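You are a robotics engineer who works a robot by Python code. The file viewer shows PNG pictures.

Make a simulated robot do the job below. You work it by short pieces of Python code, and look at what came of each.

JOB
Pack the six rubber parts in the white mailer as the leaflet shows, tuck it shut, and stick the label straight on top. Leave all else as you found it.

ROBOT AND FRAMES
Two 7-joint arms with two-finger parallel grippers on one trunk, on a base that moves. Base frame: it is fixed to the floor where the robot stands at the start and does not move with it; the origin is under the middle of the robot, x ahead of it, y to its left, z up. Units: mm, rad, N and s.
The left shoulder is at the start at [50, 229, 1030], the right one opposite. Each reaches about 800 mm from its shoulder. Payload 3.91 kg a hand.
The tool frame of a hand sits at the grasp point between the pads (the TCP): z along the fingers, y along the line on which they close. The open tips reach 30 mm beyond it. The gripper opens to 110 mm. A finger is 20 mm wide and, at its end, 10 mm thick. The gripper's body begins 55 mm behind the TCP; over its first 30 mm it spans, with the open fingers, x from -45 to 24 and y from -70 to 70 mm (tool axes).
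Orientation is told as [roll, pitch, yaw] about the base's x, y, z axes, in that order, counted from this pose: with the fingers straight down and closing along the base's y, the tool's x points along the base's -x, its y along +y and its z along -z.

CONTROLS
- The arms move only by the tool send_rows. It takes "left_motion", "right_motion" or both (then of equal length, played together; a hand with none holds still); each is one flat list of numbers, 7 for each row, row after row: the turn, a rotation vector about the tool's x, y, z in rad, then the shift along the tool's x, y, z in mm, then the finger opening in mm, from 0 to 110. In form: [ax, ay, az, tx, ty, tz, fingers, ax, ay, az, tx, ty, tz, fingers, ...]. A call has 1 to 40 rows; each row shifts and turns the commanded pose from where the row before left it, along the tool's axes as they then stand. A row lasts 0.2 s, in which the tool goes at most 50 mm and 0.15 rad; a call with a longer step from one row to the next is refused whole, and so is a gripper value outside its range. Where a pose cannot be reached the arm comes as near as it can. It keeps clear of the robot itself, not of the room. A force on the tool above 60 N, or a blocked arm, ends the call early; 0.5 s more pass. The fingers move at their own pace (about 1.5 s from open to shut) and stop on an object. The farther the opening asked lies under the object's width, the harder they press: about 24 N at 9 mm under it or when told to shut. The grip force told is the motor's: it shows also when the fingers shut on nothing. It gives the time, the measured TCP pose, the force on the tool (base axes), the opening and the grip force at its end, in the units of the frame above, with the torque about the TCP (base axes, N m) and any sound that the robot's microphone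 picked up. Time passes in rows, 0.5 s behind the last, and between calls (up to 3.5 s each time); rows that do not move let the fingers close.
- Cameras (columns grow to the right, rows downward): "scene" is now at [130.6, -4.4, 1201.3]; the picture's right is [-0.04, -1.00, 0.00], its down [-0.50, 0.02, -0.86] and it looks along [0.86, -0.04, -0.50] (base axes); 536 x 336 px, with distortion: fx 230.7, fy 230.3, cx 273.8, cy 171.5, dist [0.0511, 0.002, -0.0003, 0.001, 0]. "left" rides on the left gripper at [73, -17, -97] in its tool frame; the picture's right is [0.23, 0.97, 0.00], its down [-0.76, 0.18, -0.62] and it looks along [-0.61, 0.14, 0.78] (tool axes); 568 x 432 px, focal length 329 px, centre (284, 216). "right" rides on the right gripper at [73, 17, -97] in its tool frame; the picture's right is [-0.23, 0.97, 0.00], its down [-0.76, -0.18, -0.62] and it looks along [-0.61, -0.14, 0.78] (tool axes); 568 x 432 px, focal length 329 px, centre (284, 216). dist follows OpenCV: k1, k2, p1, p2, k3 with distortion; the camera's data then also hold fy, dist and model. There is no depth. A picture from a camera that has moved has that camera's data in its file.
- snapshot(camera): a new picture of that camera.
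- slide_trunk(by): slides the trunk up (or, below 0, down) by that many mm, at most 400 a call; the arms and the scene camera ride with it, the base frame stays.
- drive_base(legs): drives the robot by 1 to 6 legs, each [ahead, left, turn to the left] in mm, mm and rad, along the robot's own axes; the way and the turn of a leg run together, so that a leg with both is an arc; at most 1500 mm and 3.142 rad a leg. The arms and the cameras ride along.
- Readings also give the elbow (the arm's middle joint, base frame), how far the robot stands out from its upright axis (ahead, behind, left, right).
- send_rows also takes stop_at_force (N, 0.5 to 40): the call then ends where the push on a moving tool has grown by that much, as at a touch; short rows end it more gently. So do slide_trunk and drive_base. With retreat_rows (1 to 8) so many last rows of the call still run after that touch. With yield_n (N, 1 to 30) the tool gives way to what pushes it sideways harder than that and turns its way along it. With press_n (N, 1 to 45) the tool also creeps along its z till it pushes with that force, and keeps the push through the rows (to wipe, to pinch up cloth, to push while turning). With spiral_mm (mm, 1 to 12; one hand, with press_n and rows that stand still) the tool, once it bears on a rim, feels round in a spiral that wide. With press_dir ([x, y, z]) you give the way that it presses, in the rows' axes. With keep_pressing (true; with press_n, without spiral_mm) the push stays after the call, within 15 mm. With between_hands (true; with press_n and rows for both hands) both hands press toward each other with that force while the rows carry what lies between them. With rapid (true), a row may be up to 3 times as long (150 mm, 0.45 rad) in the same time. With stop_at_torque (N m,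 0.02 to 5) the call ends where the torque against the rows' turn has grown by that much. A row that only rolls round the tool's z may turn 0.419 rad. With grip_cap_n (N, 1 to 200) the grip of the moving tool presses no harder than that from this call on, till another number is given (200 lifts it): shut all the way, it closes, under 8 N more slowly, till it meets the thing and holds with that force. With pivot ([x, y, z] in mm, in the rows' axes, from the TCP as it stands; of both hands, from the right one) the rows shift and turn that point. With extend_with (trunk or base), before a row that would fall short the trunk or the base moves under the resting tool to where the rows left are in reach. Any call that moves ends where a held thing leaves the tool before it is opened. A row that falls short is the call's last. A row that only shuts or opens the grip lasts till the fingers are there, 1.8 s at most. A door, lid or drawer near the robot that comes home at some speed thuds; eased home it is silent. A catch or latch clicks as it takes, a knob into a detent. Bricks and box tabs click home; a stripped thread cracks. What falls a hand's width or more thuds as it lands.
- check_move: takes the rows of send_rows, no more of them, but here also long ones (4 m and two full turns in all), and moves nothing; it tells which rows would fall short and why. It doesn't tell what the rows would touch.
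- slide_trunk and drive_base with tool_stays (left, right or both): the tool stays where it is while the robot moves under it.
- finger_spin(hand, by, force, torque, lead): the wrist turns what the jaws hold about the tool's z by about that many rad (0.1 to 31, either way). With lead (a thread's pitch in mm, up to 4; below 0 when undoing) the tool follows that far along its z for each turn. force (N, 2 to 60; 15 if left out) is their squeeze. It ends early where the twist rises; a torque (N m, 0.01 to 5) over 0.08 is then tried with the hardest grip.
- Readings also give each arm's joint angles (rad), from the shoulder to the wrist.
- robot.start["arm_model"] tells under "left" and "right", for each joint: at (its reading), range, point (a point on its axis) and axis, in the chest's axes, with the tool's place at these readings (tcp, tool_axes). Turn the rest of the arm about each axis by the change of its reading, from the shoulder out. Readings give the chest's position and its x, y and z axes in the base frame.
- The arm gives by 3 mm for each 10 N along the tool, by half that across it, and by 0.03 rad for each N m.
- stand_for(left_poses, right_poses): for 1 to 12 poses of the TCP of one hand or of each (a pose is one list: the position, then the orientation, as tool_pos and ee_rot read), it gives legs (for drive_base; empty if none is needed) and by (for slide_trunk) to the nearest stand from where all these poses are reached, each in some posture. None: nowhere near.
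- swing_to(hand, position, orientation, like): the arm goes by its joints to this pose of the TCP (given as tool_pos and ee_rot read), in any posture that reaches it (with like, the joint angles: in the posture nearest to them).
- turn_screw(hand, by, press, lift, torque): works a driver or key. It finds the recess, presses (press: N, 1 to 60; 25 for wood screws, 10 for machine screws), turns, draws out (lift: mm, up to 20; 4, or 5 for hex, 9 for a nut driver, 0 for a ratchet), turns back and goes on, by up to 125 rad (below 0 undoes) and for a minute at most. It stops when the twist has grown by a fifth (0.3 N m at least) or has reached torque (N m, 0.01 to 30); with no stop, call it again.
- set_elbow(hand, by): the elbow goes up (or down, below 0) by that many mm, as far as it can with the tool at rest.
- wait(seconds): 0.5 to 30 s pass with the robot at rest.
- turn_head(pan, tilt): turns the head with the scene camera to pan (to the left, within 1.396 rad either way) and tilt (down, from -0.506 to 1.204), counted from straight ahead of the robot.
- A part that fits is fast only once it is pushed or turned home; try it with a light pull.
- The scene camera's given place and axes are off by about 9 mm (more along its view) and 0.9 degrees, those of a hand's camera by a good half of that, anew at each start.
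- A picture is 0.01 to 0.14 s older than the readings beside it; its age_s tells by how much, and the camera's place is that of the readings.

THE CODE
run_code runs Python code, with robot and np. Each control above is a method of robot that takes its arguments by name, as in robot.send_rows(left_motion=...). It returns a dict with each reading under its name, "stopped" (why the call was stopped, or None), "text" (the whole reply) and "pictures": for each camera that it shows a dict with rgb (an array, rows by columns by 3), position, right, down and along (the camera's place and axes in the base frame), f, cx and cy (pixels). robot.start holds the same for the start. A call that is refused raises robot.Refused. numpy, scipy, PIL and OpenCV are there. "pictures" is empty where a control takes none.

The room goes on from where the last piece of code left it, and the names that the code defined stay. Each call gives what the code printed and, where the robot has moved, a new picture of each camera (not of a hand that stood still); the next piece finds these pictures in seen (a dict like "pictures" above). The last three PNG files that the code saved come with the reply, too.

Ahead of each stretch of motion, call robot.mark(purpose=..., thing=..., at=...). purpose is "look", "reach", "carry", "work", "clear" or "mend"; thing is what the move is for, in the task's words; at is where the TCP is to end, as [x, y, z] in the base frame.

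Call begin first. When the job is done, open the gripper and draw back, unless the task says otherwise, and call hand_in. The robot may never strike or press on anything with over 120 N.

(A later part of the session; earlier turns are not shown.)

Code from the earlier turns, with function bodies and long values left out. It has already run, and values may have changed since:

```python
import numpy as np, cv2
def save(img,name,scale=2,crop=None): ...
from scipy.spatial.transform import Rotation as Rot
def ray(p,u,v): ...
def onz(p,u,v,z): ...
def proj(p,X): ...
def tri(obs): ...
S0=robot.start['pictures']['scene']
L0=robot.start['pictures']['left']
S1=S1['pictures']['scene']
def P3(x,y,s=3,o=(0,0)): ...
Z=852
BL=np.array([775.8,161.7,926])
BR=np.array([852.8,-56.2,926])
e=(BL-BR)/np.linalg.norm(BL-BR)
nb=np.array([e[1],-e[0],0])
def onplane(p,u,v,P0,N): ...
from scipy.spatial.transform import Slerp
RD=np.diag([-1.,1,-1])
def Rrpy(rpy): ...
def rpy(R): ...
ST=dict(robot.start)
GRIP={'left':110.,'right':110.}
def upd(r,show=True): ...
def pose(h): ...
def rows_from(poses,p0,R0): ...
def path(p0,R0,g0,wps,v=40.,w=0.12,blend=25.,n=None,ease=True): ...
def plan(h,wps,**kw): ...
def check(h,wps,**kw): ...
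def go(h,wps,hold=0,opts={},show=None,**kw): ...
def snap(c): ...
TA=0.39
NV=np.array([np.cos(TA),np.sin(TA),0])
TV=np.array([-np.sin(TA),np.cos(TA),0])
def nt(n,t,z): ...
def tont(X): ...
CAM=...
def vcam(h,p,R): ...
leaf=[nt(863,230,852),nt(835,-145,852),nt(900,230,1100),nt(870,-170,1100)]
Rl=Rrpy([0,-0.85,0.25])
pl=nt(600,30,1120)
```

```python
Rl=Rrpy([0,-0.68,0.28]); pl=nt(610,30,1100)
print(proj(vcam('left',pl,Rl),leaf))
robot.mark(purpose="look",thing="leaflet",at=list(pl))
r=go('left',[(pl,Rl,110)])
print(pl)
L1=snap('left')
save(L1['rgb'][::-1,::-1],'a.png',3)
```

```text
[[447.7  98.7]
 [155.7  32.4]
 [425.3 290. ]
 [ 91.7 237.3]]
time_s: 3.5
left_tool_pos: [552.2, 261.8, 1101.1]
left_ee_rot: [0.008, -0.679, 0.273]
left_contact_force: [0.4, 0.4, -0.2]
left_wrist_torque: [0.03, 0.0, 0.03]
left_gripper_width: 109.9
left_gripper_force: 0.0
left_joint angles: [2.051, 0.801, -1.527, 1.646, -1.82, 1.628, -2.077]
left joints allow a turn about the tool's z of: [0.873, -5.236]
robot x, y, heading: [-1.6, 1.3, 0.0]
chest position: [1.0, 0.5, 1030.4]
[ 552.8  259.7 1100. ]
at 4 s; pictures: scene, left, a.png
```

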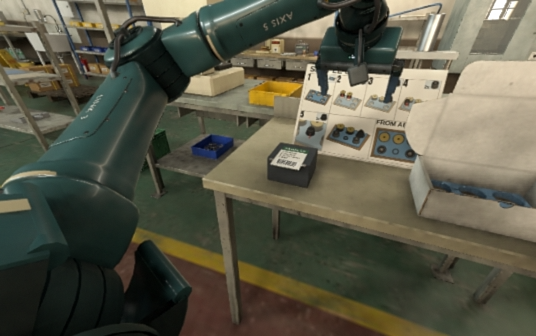

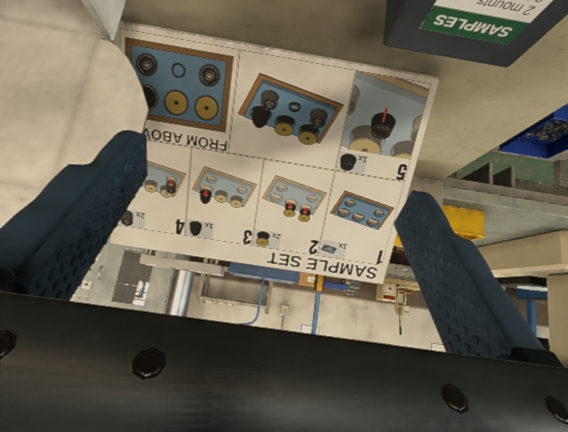

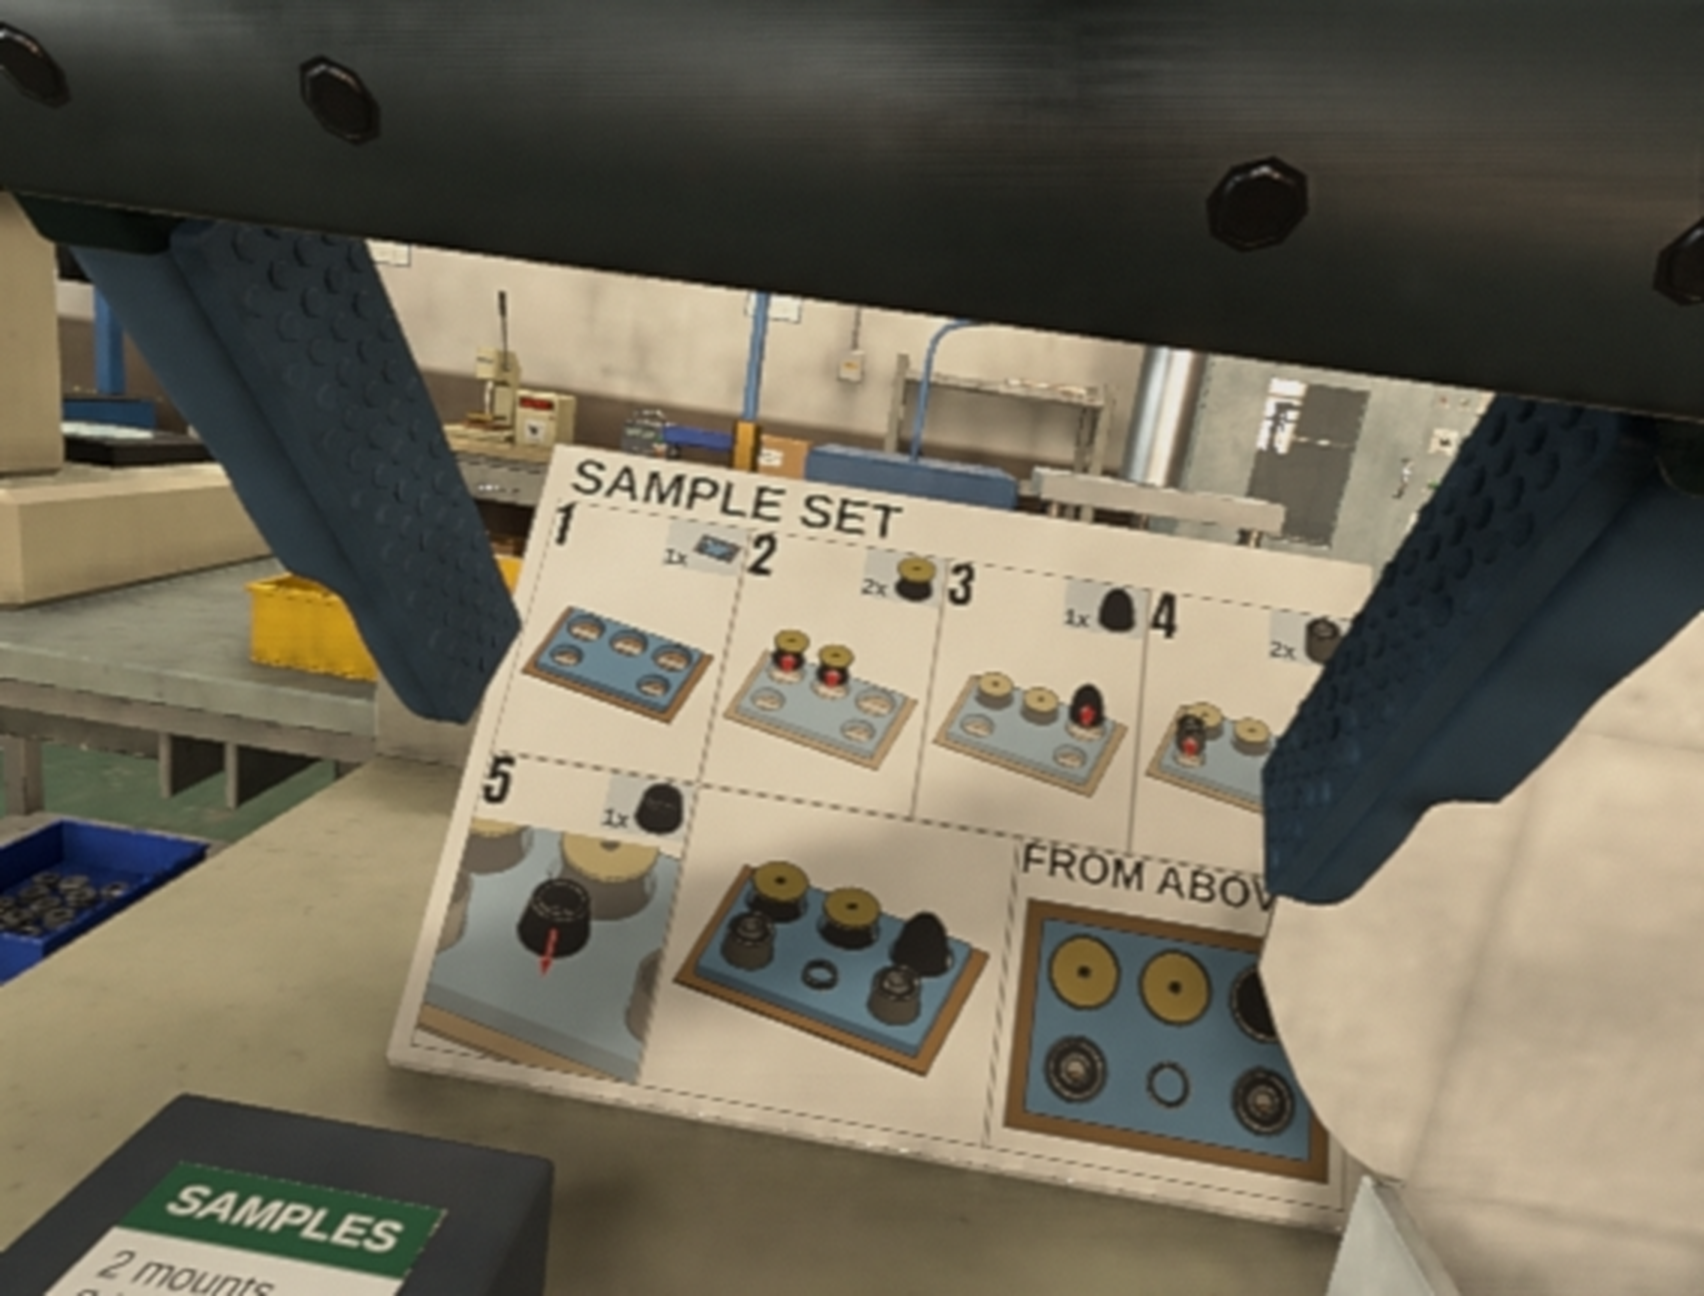

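```python
def snapavg(c,n=6):
    ps=[snap(c) for i in range(n)]; p=dict(ps[0]); p['rgb']=np.mean([q['rgb'].astype(float) for q in ps],0).round().astype(np.uint8); return p
L1=snapavg('left',8)
im=L1['rgb'][::-1,::-1]
g=(255*(im/255.)**0.6).astype(np.uint8)
save(g,'a.png',8,(125,245,345,385))
save(g,'b.png',7,(165,160,455,290))
save(g,'c.png',10,(320,270,460,400))
```

```text
at 4 s; pictures: a.png, c.png
```

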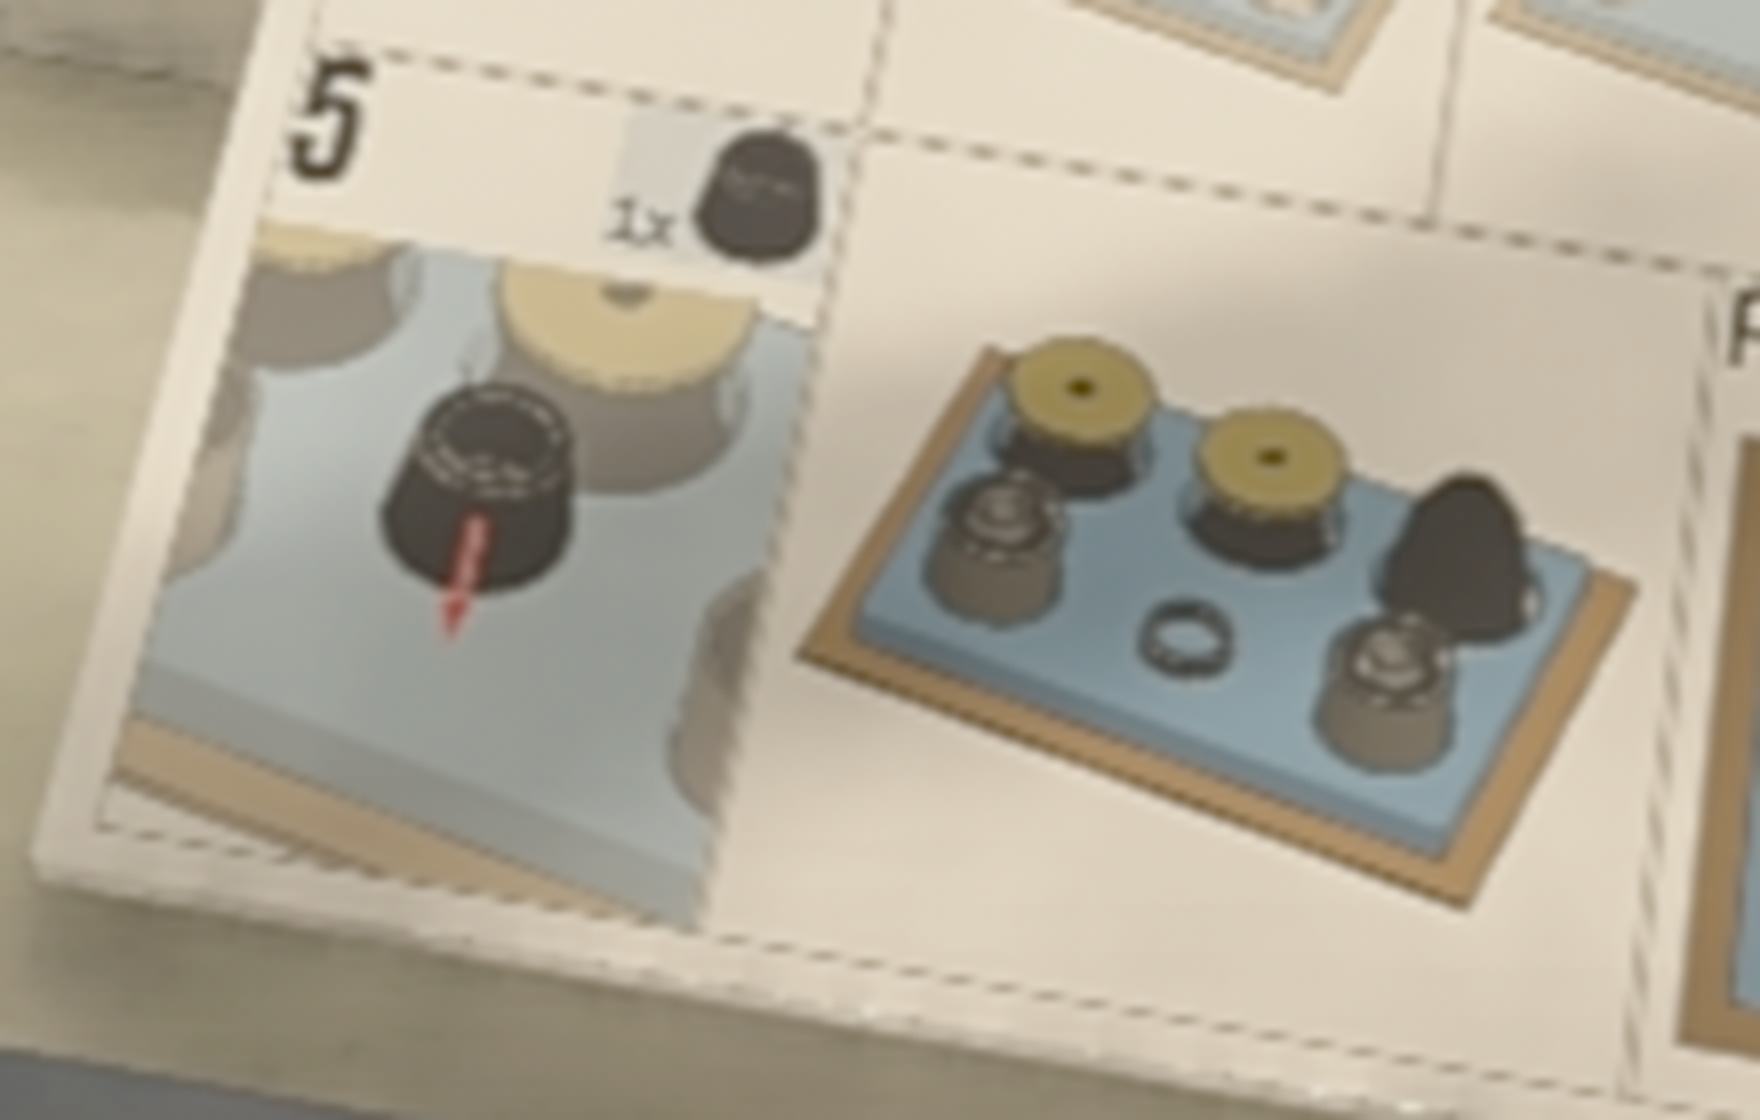

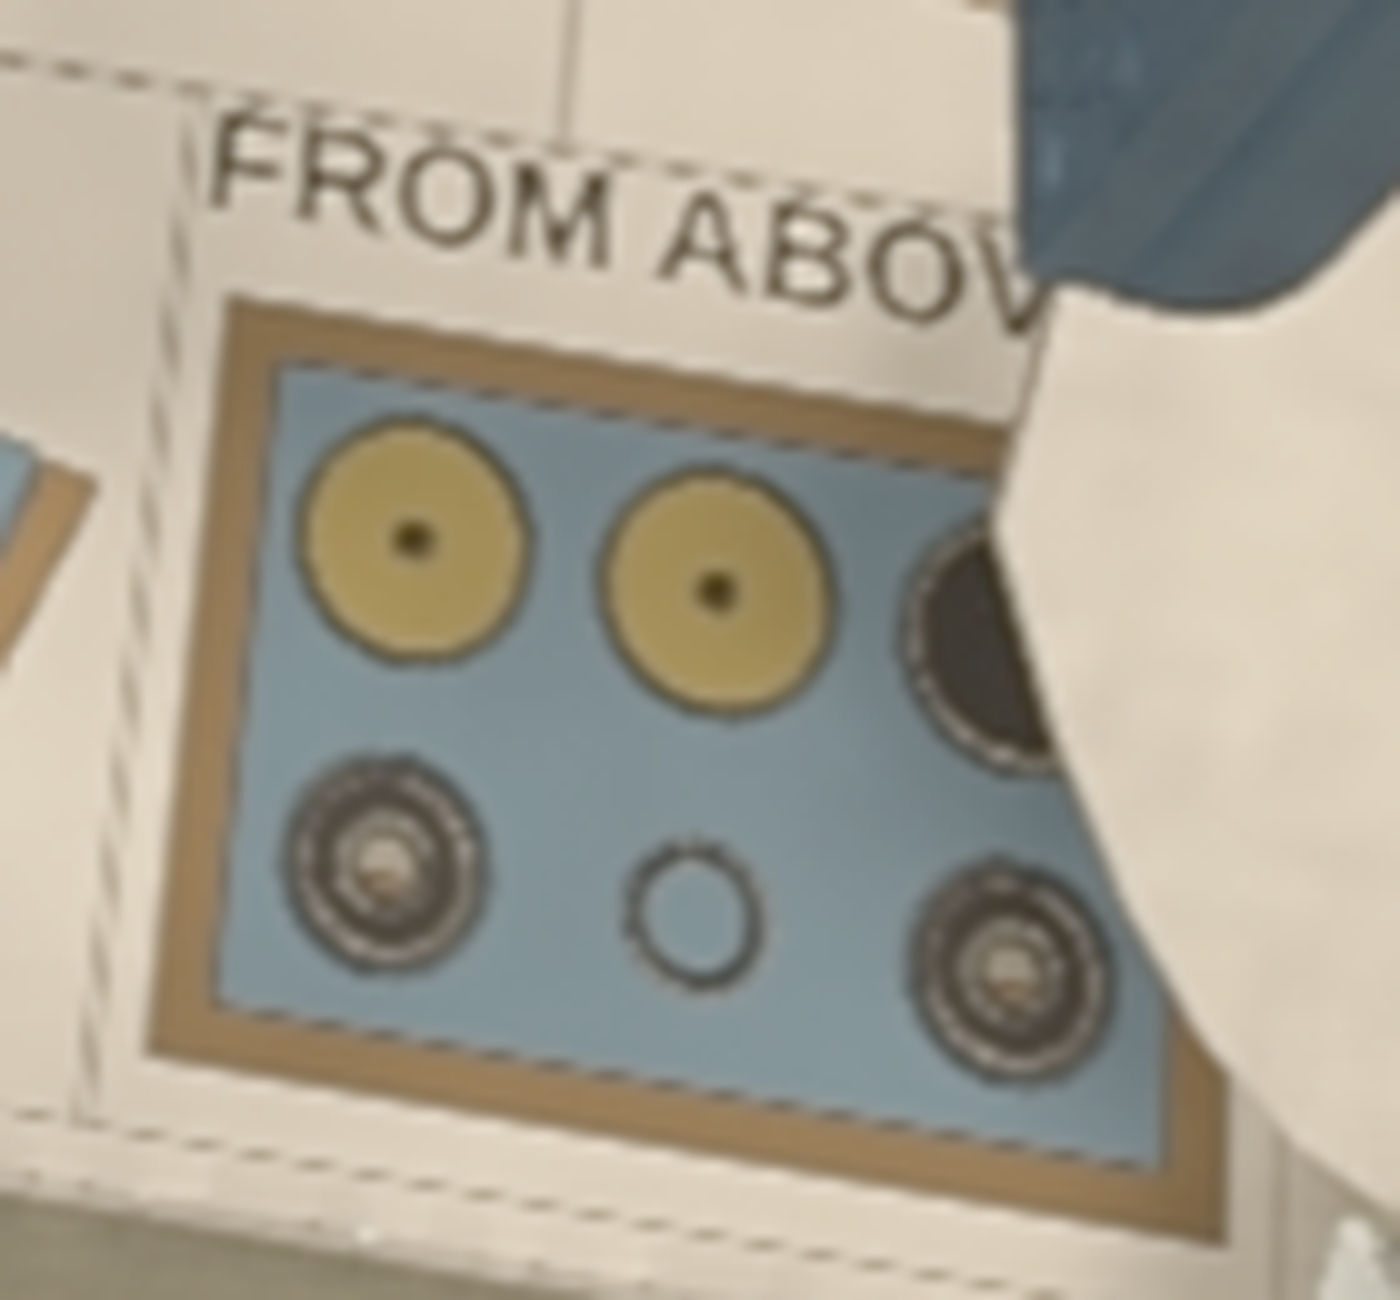

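```python
S2=snapavg('scene',6)
def PF(x,y,s=3,o=(0,0)):
    u,v=P3(x,y,s,o); return 567-u,431-v
for n,obs in [('box BL top',[(L1,*PF(1366,1178)),(S0,*P3(627,433)),(S2,*P3(1258,466))]),
 ('wing corner',[(L1,*PF(1262,965)),(S0,*P3(549,335)),(S2,*P3(1216,385))]),
 ('leaf TR',[(L1,*PF(1372,566)),(S0,*P3(604,211)),(S2,*P3(1343,210))]),
 ('leaf BL',[(L1,*PF(388,1060)),(L0,*P3(1292,947))]),
 ('block BR top',[(L1,*PF(552,1162)),(S0,*P3(308,518)),(S2,*P3(952,446)),(L0,*P3(1100,955))]),
 ('label BR',[(L1,*PF(446,1210)),(S0,*P3(270,534)),(L0,*P3(1157,917)),(S1,*P3(925,452))])]:
    X,e_=tri(obs); print(n,X,tont(X),e_)
save(S2['rgb'],'a.png',6,(250,40,536,250))
save(g,'b.png',6,(165,160,455,290))
```

```text
box BL top [753.2 158.8 928.2] [ 757.  -139.4  928.2] [1.9, 7.2, 8.9]
wing corner [ 688.7  196.6 1021.8] [ 711.7  -80.  1021.8] [7.8, 25.5, 19.0]
leaf TR [ 928.6  192.7 1101.8] [ 932.1 -174.8 1101.8] [3.9, 8.5, 7.8]
leaf BL [695.2 505.2 848.4] [835.1 203.  848.4] [0.5, 0.5]
block BR top [625.6 370.9 918.5] [719.6 105.2 918.5] [8.4, 5.8, 13.5, 9.2]
label BR [601.  383.6 916.7] [701.8 126.3 916.7] [8.2, 7.1, 9.2, 13.7]
at 4 s; pictures: a.png, b.png
```

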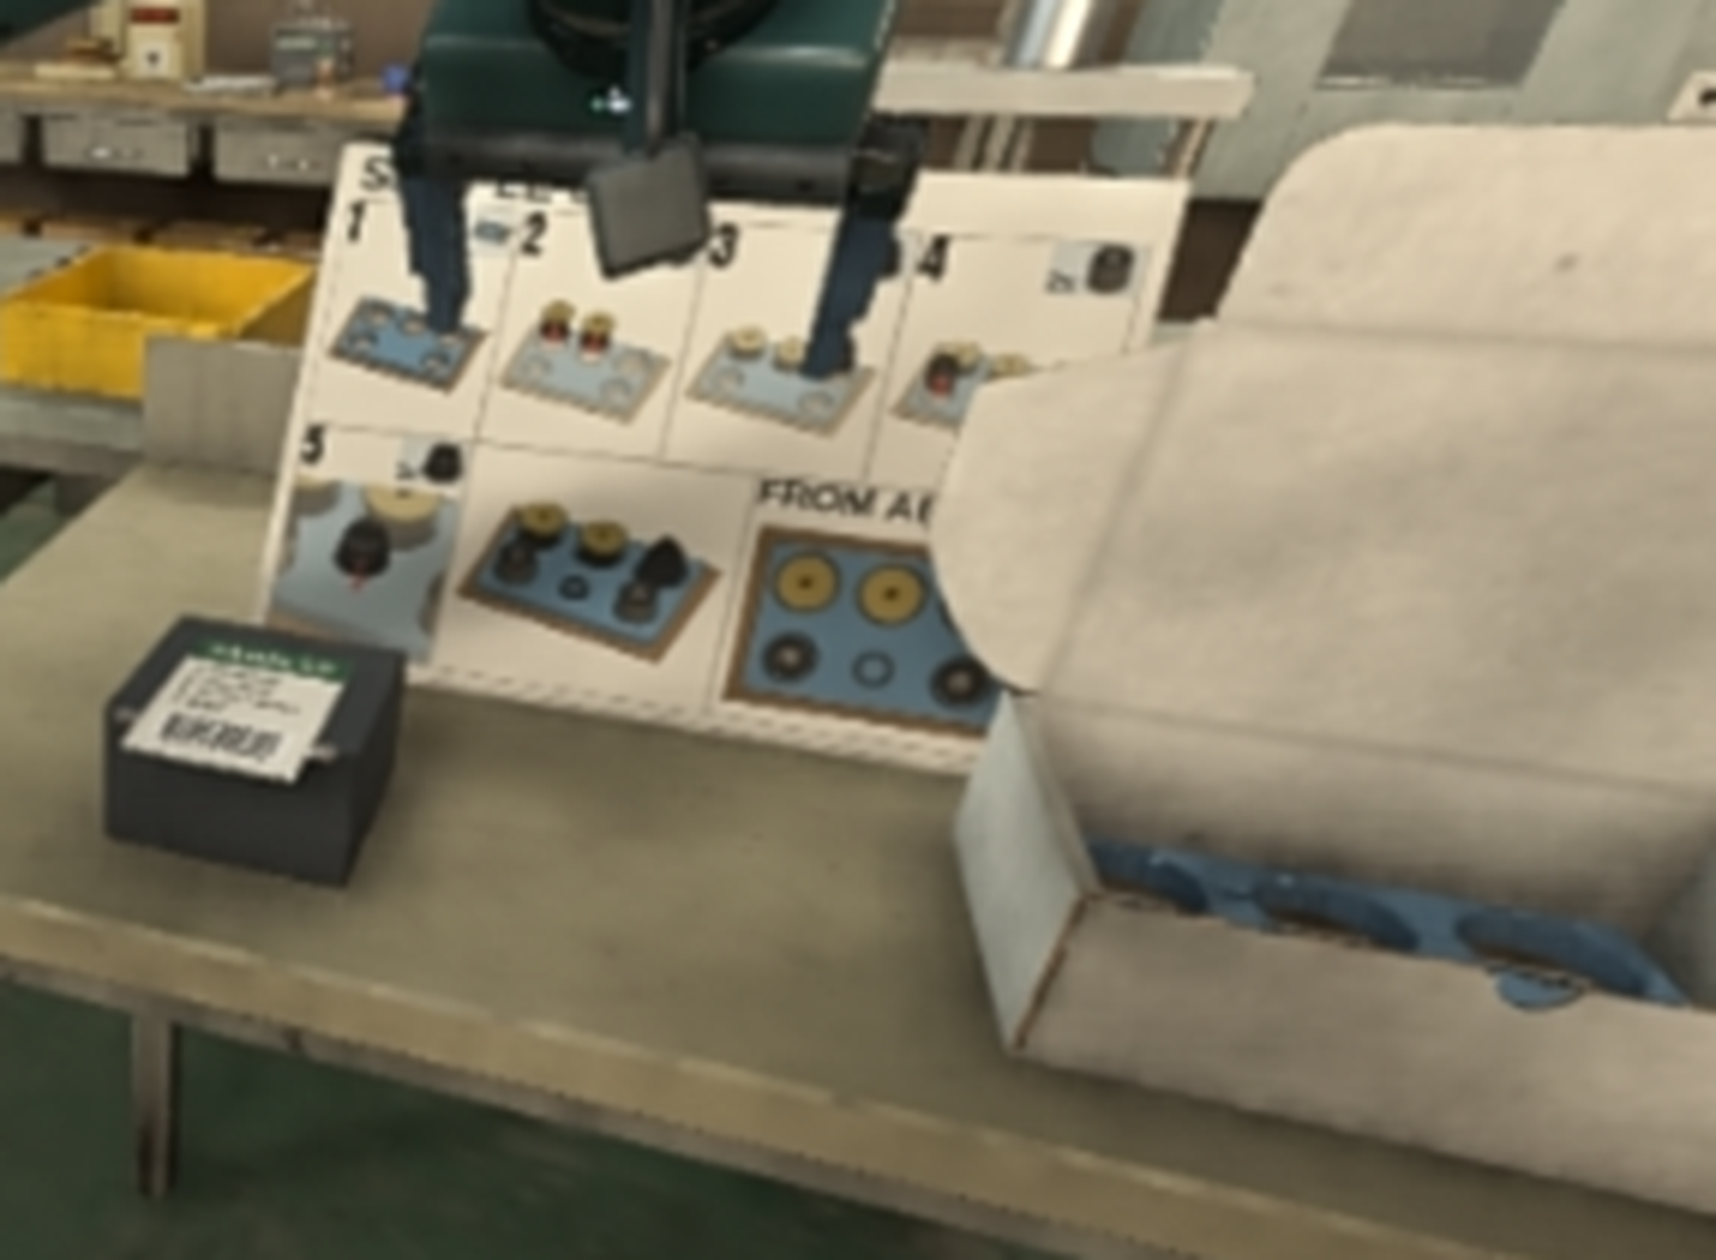

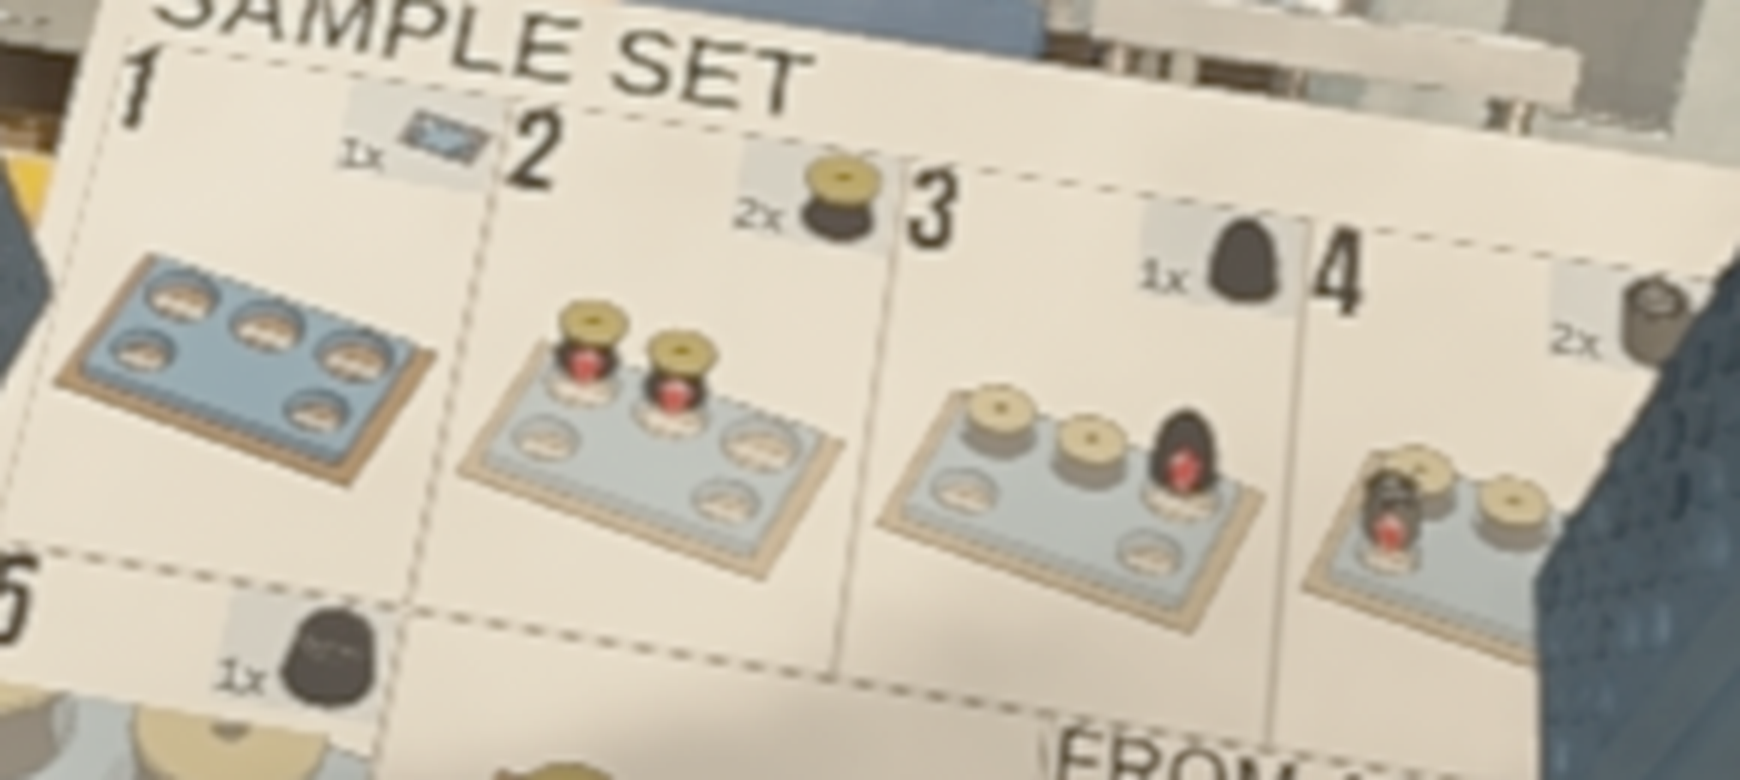

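```python
def leg_to(x,y,h):
    x0,y0,h0=ST['robot x, y, heading']; d=np.array([x-x0,y-y0]); c,s=np.cos(h0),np.sin(h0)
    D=np.array([c*d[0]+s*d[1],-s*d[0]+c*d[1]]); th=h-h0
    if abs(th)<1e-4: return [float(D[0]),float(D[1]),0.]
    V=np.array([[np.sin(th),-(1-np.cos(th))],[1-np.cos(th),np.sin(th)]])/th
    a=np.linalg.solve(V,D); return [float(a[0]),float(a[1]),float(th)]
tgt=nt(290,-440,0); hd=TA+0.25
lg=leg_to(tgt[0],tgt[1],hd); print(lg)
c,s=np.cos(hd),np.sin(hd)
robot.mark(purpose="reach",thing="rubber parts",at=[tgt[0]+c*377.5+s*175,tgt[1]+s*377.5-c*175,1154])
upd(robot.slide_trunk(by=190),False)
upd(robot.drive_base(legs=[lg]))
upd(robot.turn_head(pan=-0.05,tilt=0.85),False)
S3=snapavg('scene',4);R3=snapavg('right',4);L3=snapavg('left',4)
save(S3['rgb'],'a.png',3); save(R3['rgb'][::-1,::-1],'b.png',3)
```

```text
[326.72205962442933, -427.63739525339713, 0.64]
time_s: 11.1
left_tool_pos: [716.5, 241.0, 1289.8]
left_ee_rot: [0.006, -0.681, 0.924]
left_contact_force: [0.3, 0.6, 1.0]
left_wrist_torque: [0.04, -0.02, -0.01]
left_gripper_width: 109.9
left_gripper_force: 0.0
left_joint angles: [2.073, 0.799, -1.552, 1.644, -1.806, 1.618, -2.077]
right_tool_pos: [841.6, -210.8, 1155.3]
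right_ee_rot: [0.0, 0.0, 0.648]
right_contact_force: [-0.3, -0.7, 0.4]
right_wrist_torque: [0.04, -0.02, 0.01]
right_gripper_width: 109.7
right_gripper_force: 0.0
right_joint angles: [1.511, 0.761, -1.059, 2.032, -1.389, 2.009, -1.841]
robot x, y, heading: [434.9, -299.2, 0.646]
chest position: [435.6, -301.0, 1219.4]
at 13 s; pictures: scene, right, left, a.png, b.png
```

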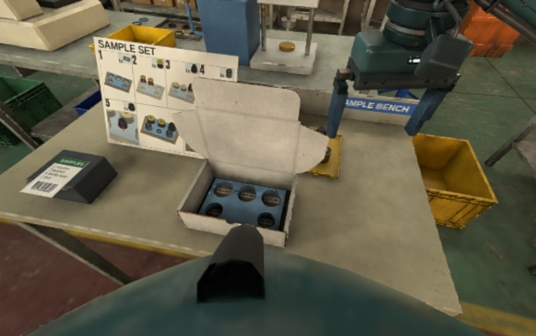

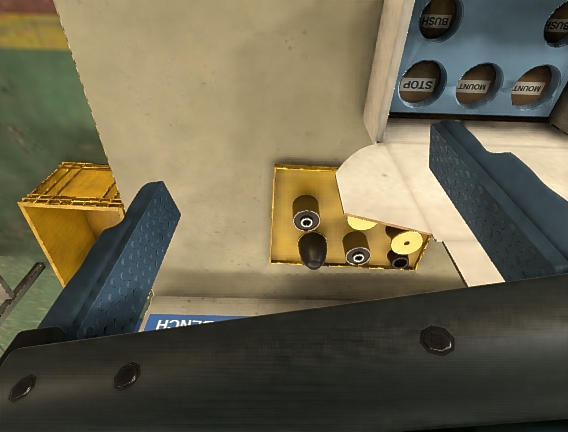

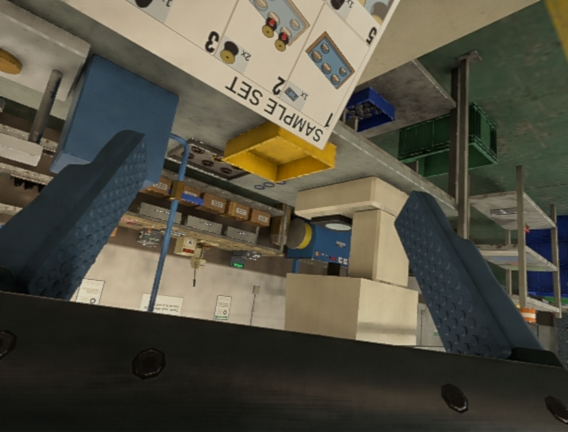

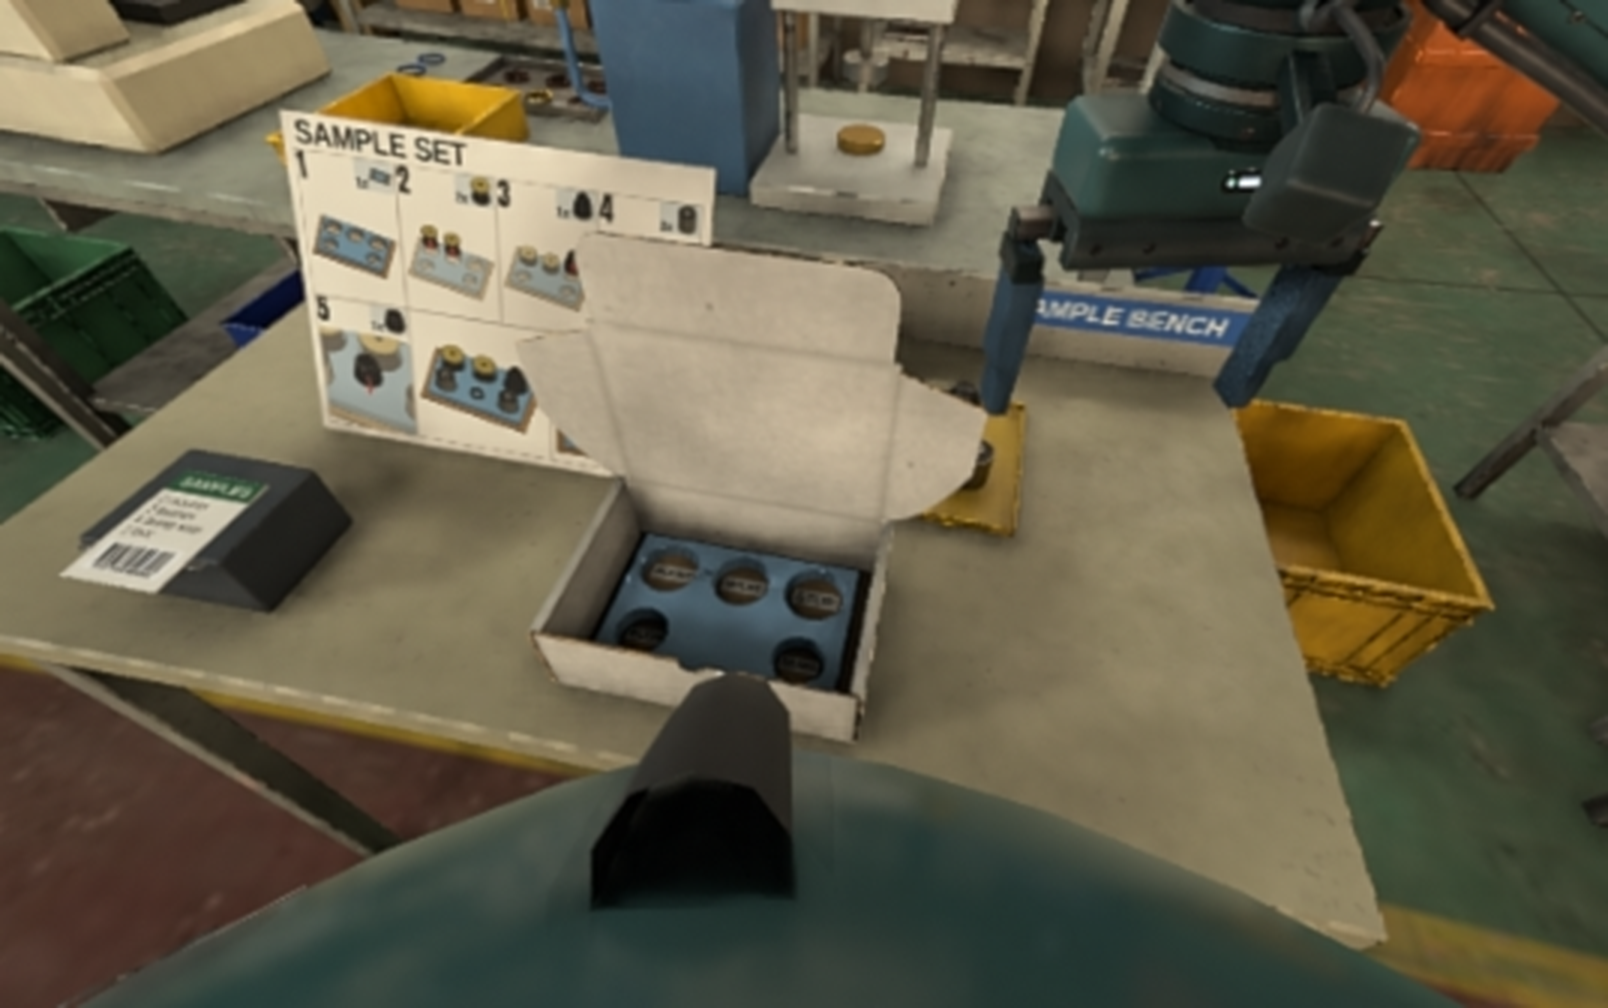

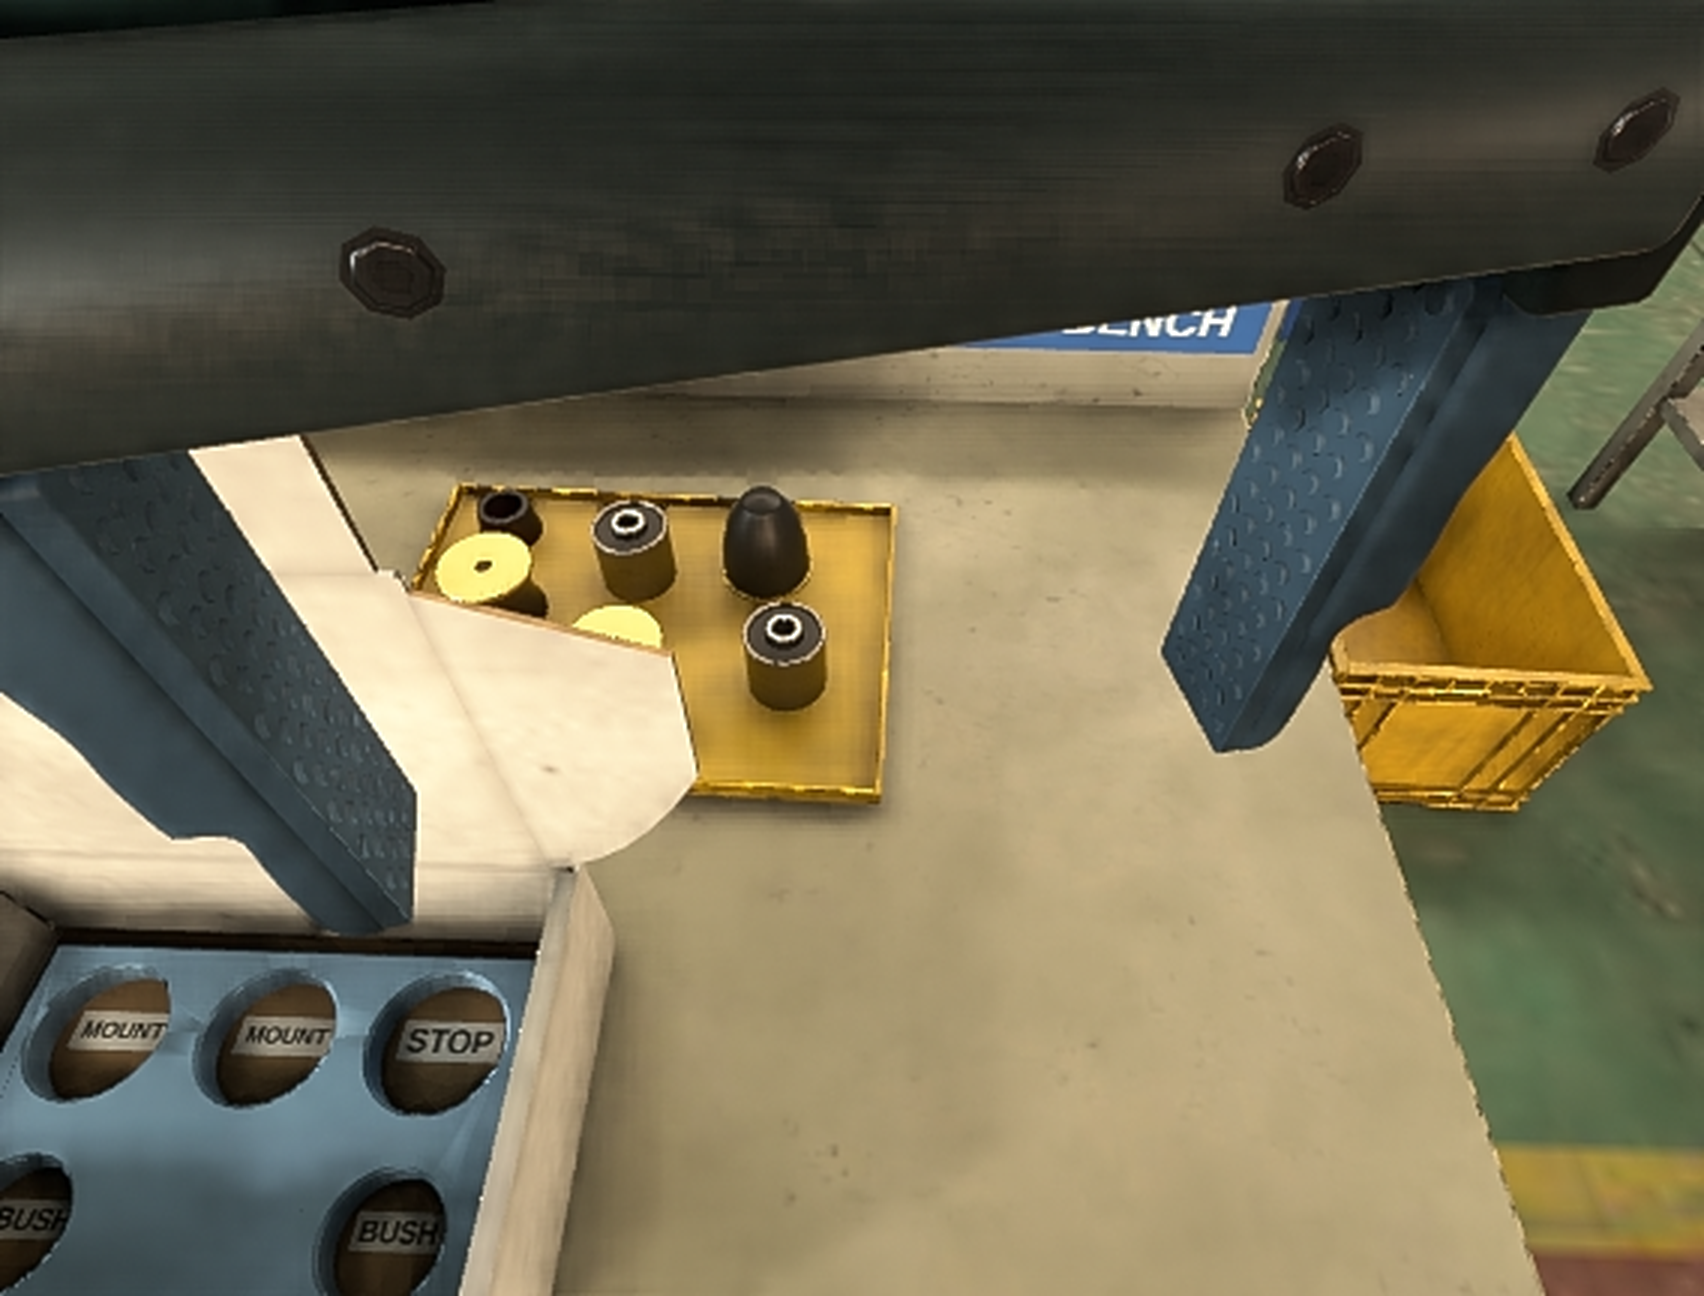

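```python
def gam(im,g=0.7): return (255*(im/255.)**g).astype(np.uint8)
R3f=R3['rgb'][::-1,::-1]
save(gam(R3f),'a.png',9,(125,145,315,280))
save(gam(R3f),'b.png',7,(0,270,220,432))
save(gam(S3['rgb']),'c.png',10,(165,140,315,260))
for n,obs in [('box BR top',[(R3,*PF(577,868)),(S0,*P3(841,402)),(S3,*P3(890,522))]),
 ('box BL top',[(L1,*PF(1366,1178)),(S0,*P3(627,433)),(S3,*P3(622,478))]),
 ('box FL top',[(S0,*P3(669,511)),(L0,*P3(342,843)),(S3,*P3(532,632))]),
 ('box FR top',[(S0,*P3(922,463)),(S3,*P3(864,700))]),
 ('box FR bot',[(S0,*P3(914,528)),(S3,*P3(855,741))]),
 ('wing R corner',[(R3,*PF(670,652)),(S0,*P3(892,281)),(S3,*P3(986,410))]),
 ('wing R corner2',[(R3,*PF(697,778)),(S0,*P3(888,338)),(S3,*P3(972,475))]),
 ('wing R root',[(R3,*PF(410,590)),(S0,*P3(843,263)),(S3,*P3(902,373))]),
 ('wing L corner',[(S0,*P3(549,312)),(S3,*P3(517,341)),(S2,*P3(985,383,6,(250,40)))]),
 ('fold L',[(S0,*P3(612,268)),(S3,*P3(583,320))]),
 ('fold R',[(S0,*P3(838,258)),(S3,*P3(897,365)),(R3,*PF(382,572))]),
 ('tray FR',[(R3,*PF(880,800)),(S0,*P3(890,428)),(S3,*P3(1016,537))]),
 ('tray BR',[(R3,*PF(896,506)),(S3,*P3(1025,405))]),
 ('stop pocket',[(R3,*PF(437,1043)),(S3,*P3(815,595))]),
 ('mount1 pocket',[(R3,*PF(96,1033)),(S3,*P3(669,568))]),
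 ]:
    X,e_=tri(obs); print(n,X,tont(X),e_)
```

```text
box BR top [886.6 -65.2 907.6] [ 795.2 -397.4  907.6] [10.9, 8.3, 3.5]
box BL top [782.8 157.6 918.5] [ 783.9 -151.9  918.5] [8.1, 7.5, 4.3]
box FL top [631.8  94.7 918.7] [ 620.4 -152.6  918.7] [5.7, 6.9, 4.7]
box FR top [ 733.9 -129.1  906.4] [ 629.7 -398.4  906.4] [1.9, 1.9]
box FR bot [ 733.  -125.5  833.4] [ 630.3 -394.8  833.4] [1.2, 1.2]
wing R corner [ 910.4 -117.4 1038.4] [ 797.4 -454.7 1038.4] [7.5, 4.7, 3.1]
wing R corner2 [ 907.8 -118.1  976.6] [ 794.7 -454.4  976.6] [8.7, 6.7, 2.1]
wing R root [ 884.8  -60.2 1062.7] [ 795.5 -392.1 1062.7] [5.2, 3.3, 2.1]
wing L corner [ 775.   215.7 1041.8] [ 798.8  -95.2 1041.8] [3.2, 2.7, 4.5]
fold L [ 794.3  155.5 1076.9] [ 793.8 -158.2 1076.9] [1.6, 1.6]
fold R [ 884.   -55.1 1067.9] [ 796.7 -387.1 1067.9] [3.2, 1.5, 4.7]
tray FR [1006.3 -144.1  824. ] [ 876.  -515.8  824. ] [9.7, 9.9, 1.1]
tray BR [1232.7  -64.5  794.8] [1115.6 -528.4  794.8] [5.3, 5.3]
stop pocket [818.6 -33.6 846.2] [ 744.3 -342.3  846.2] [6.0, 6.0]
mount1 pocket [765.9  93.  848.3] [ 743.8 -205.2  848.3] [6.1, 6.1]
at 13 s; pictures: a.png, b.png, c.png
```

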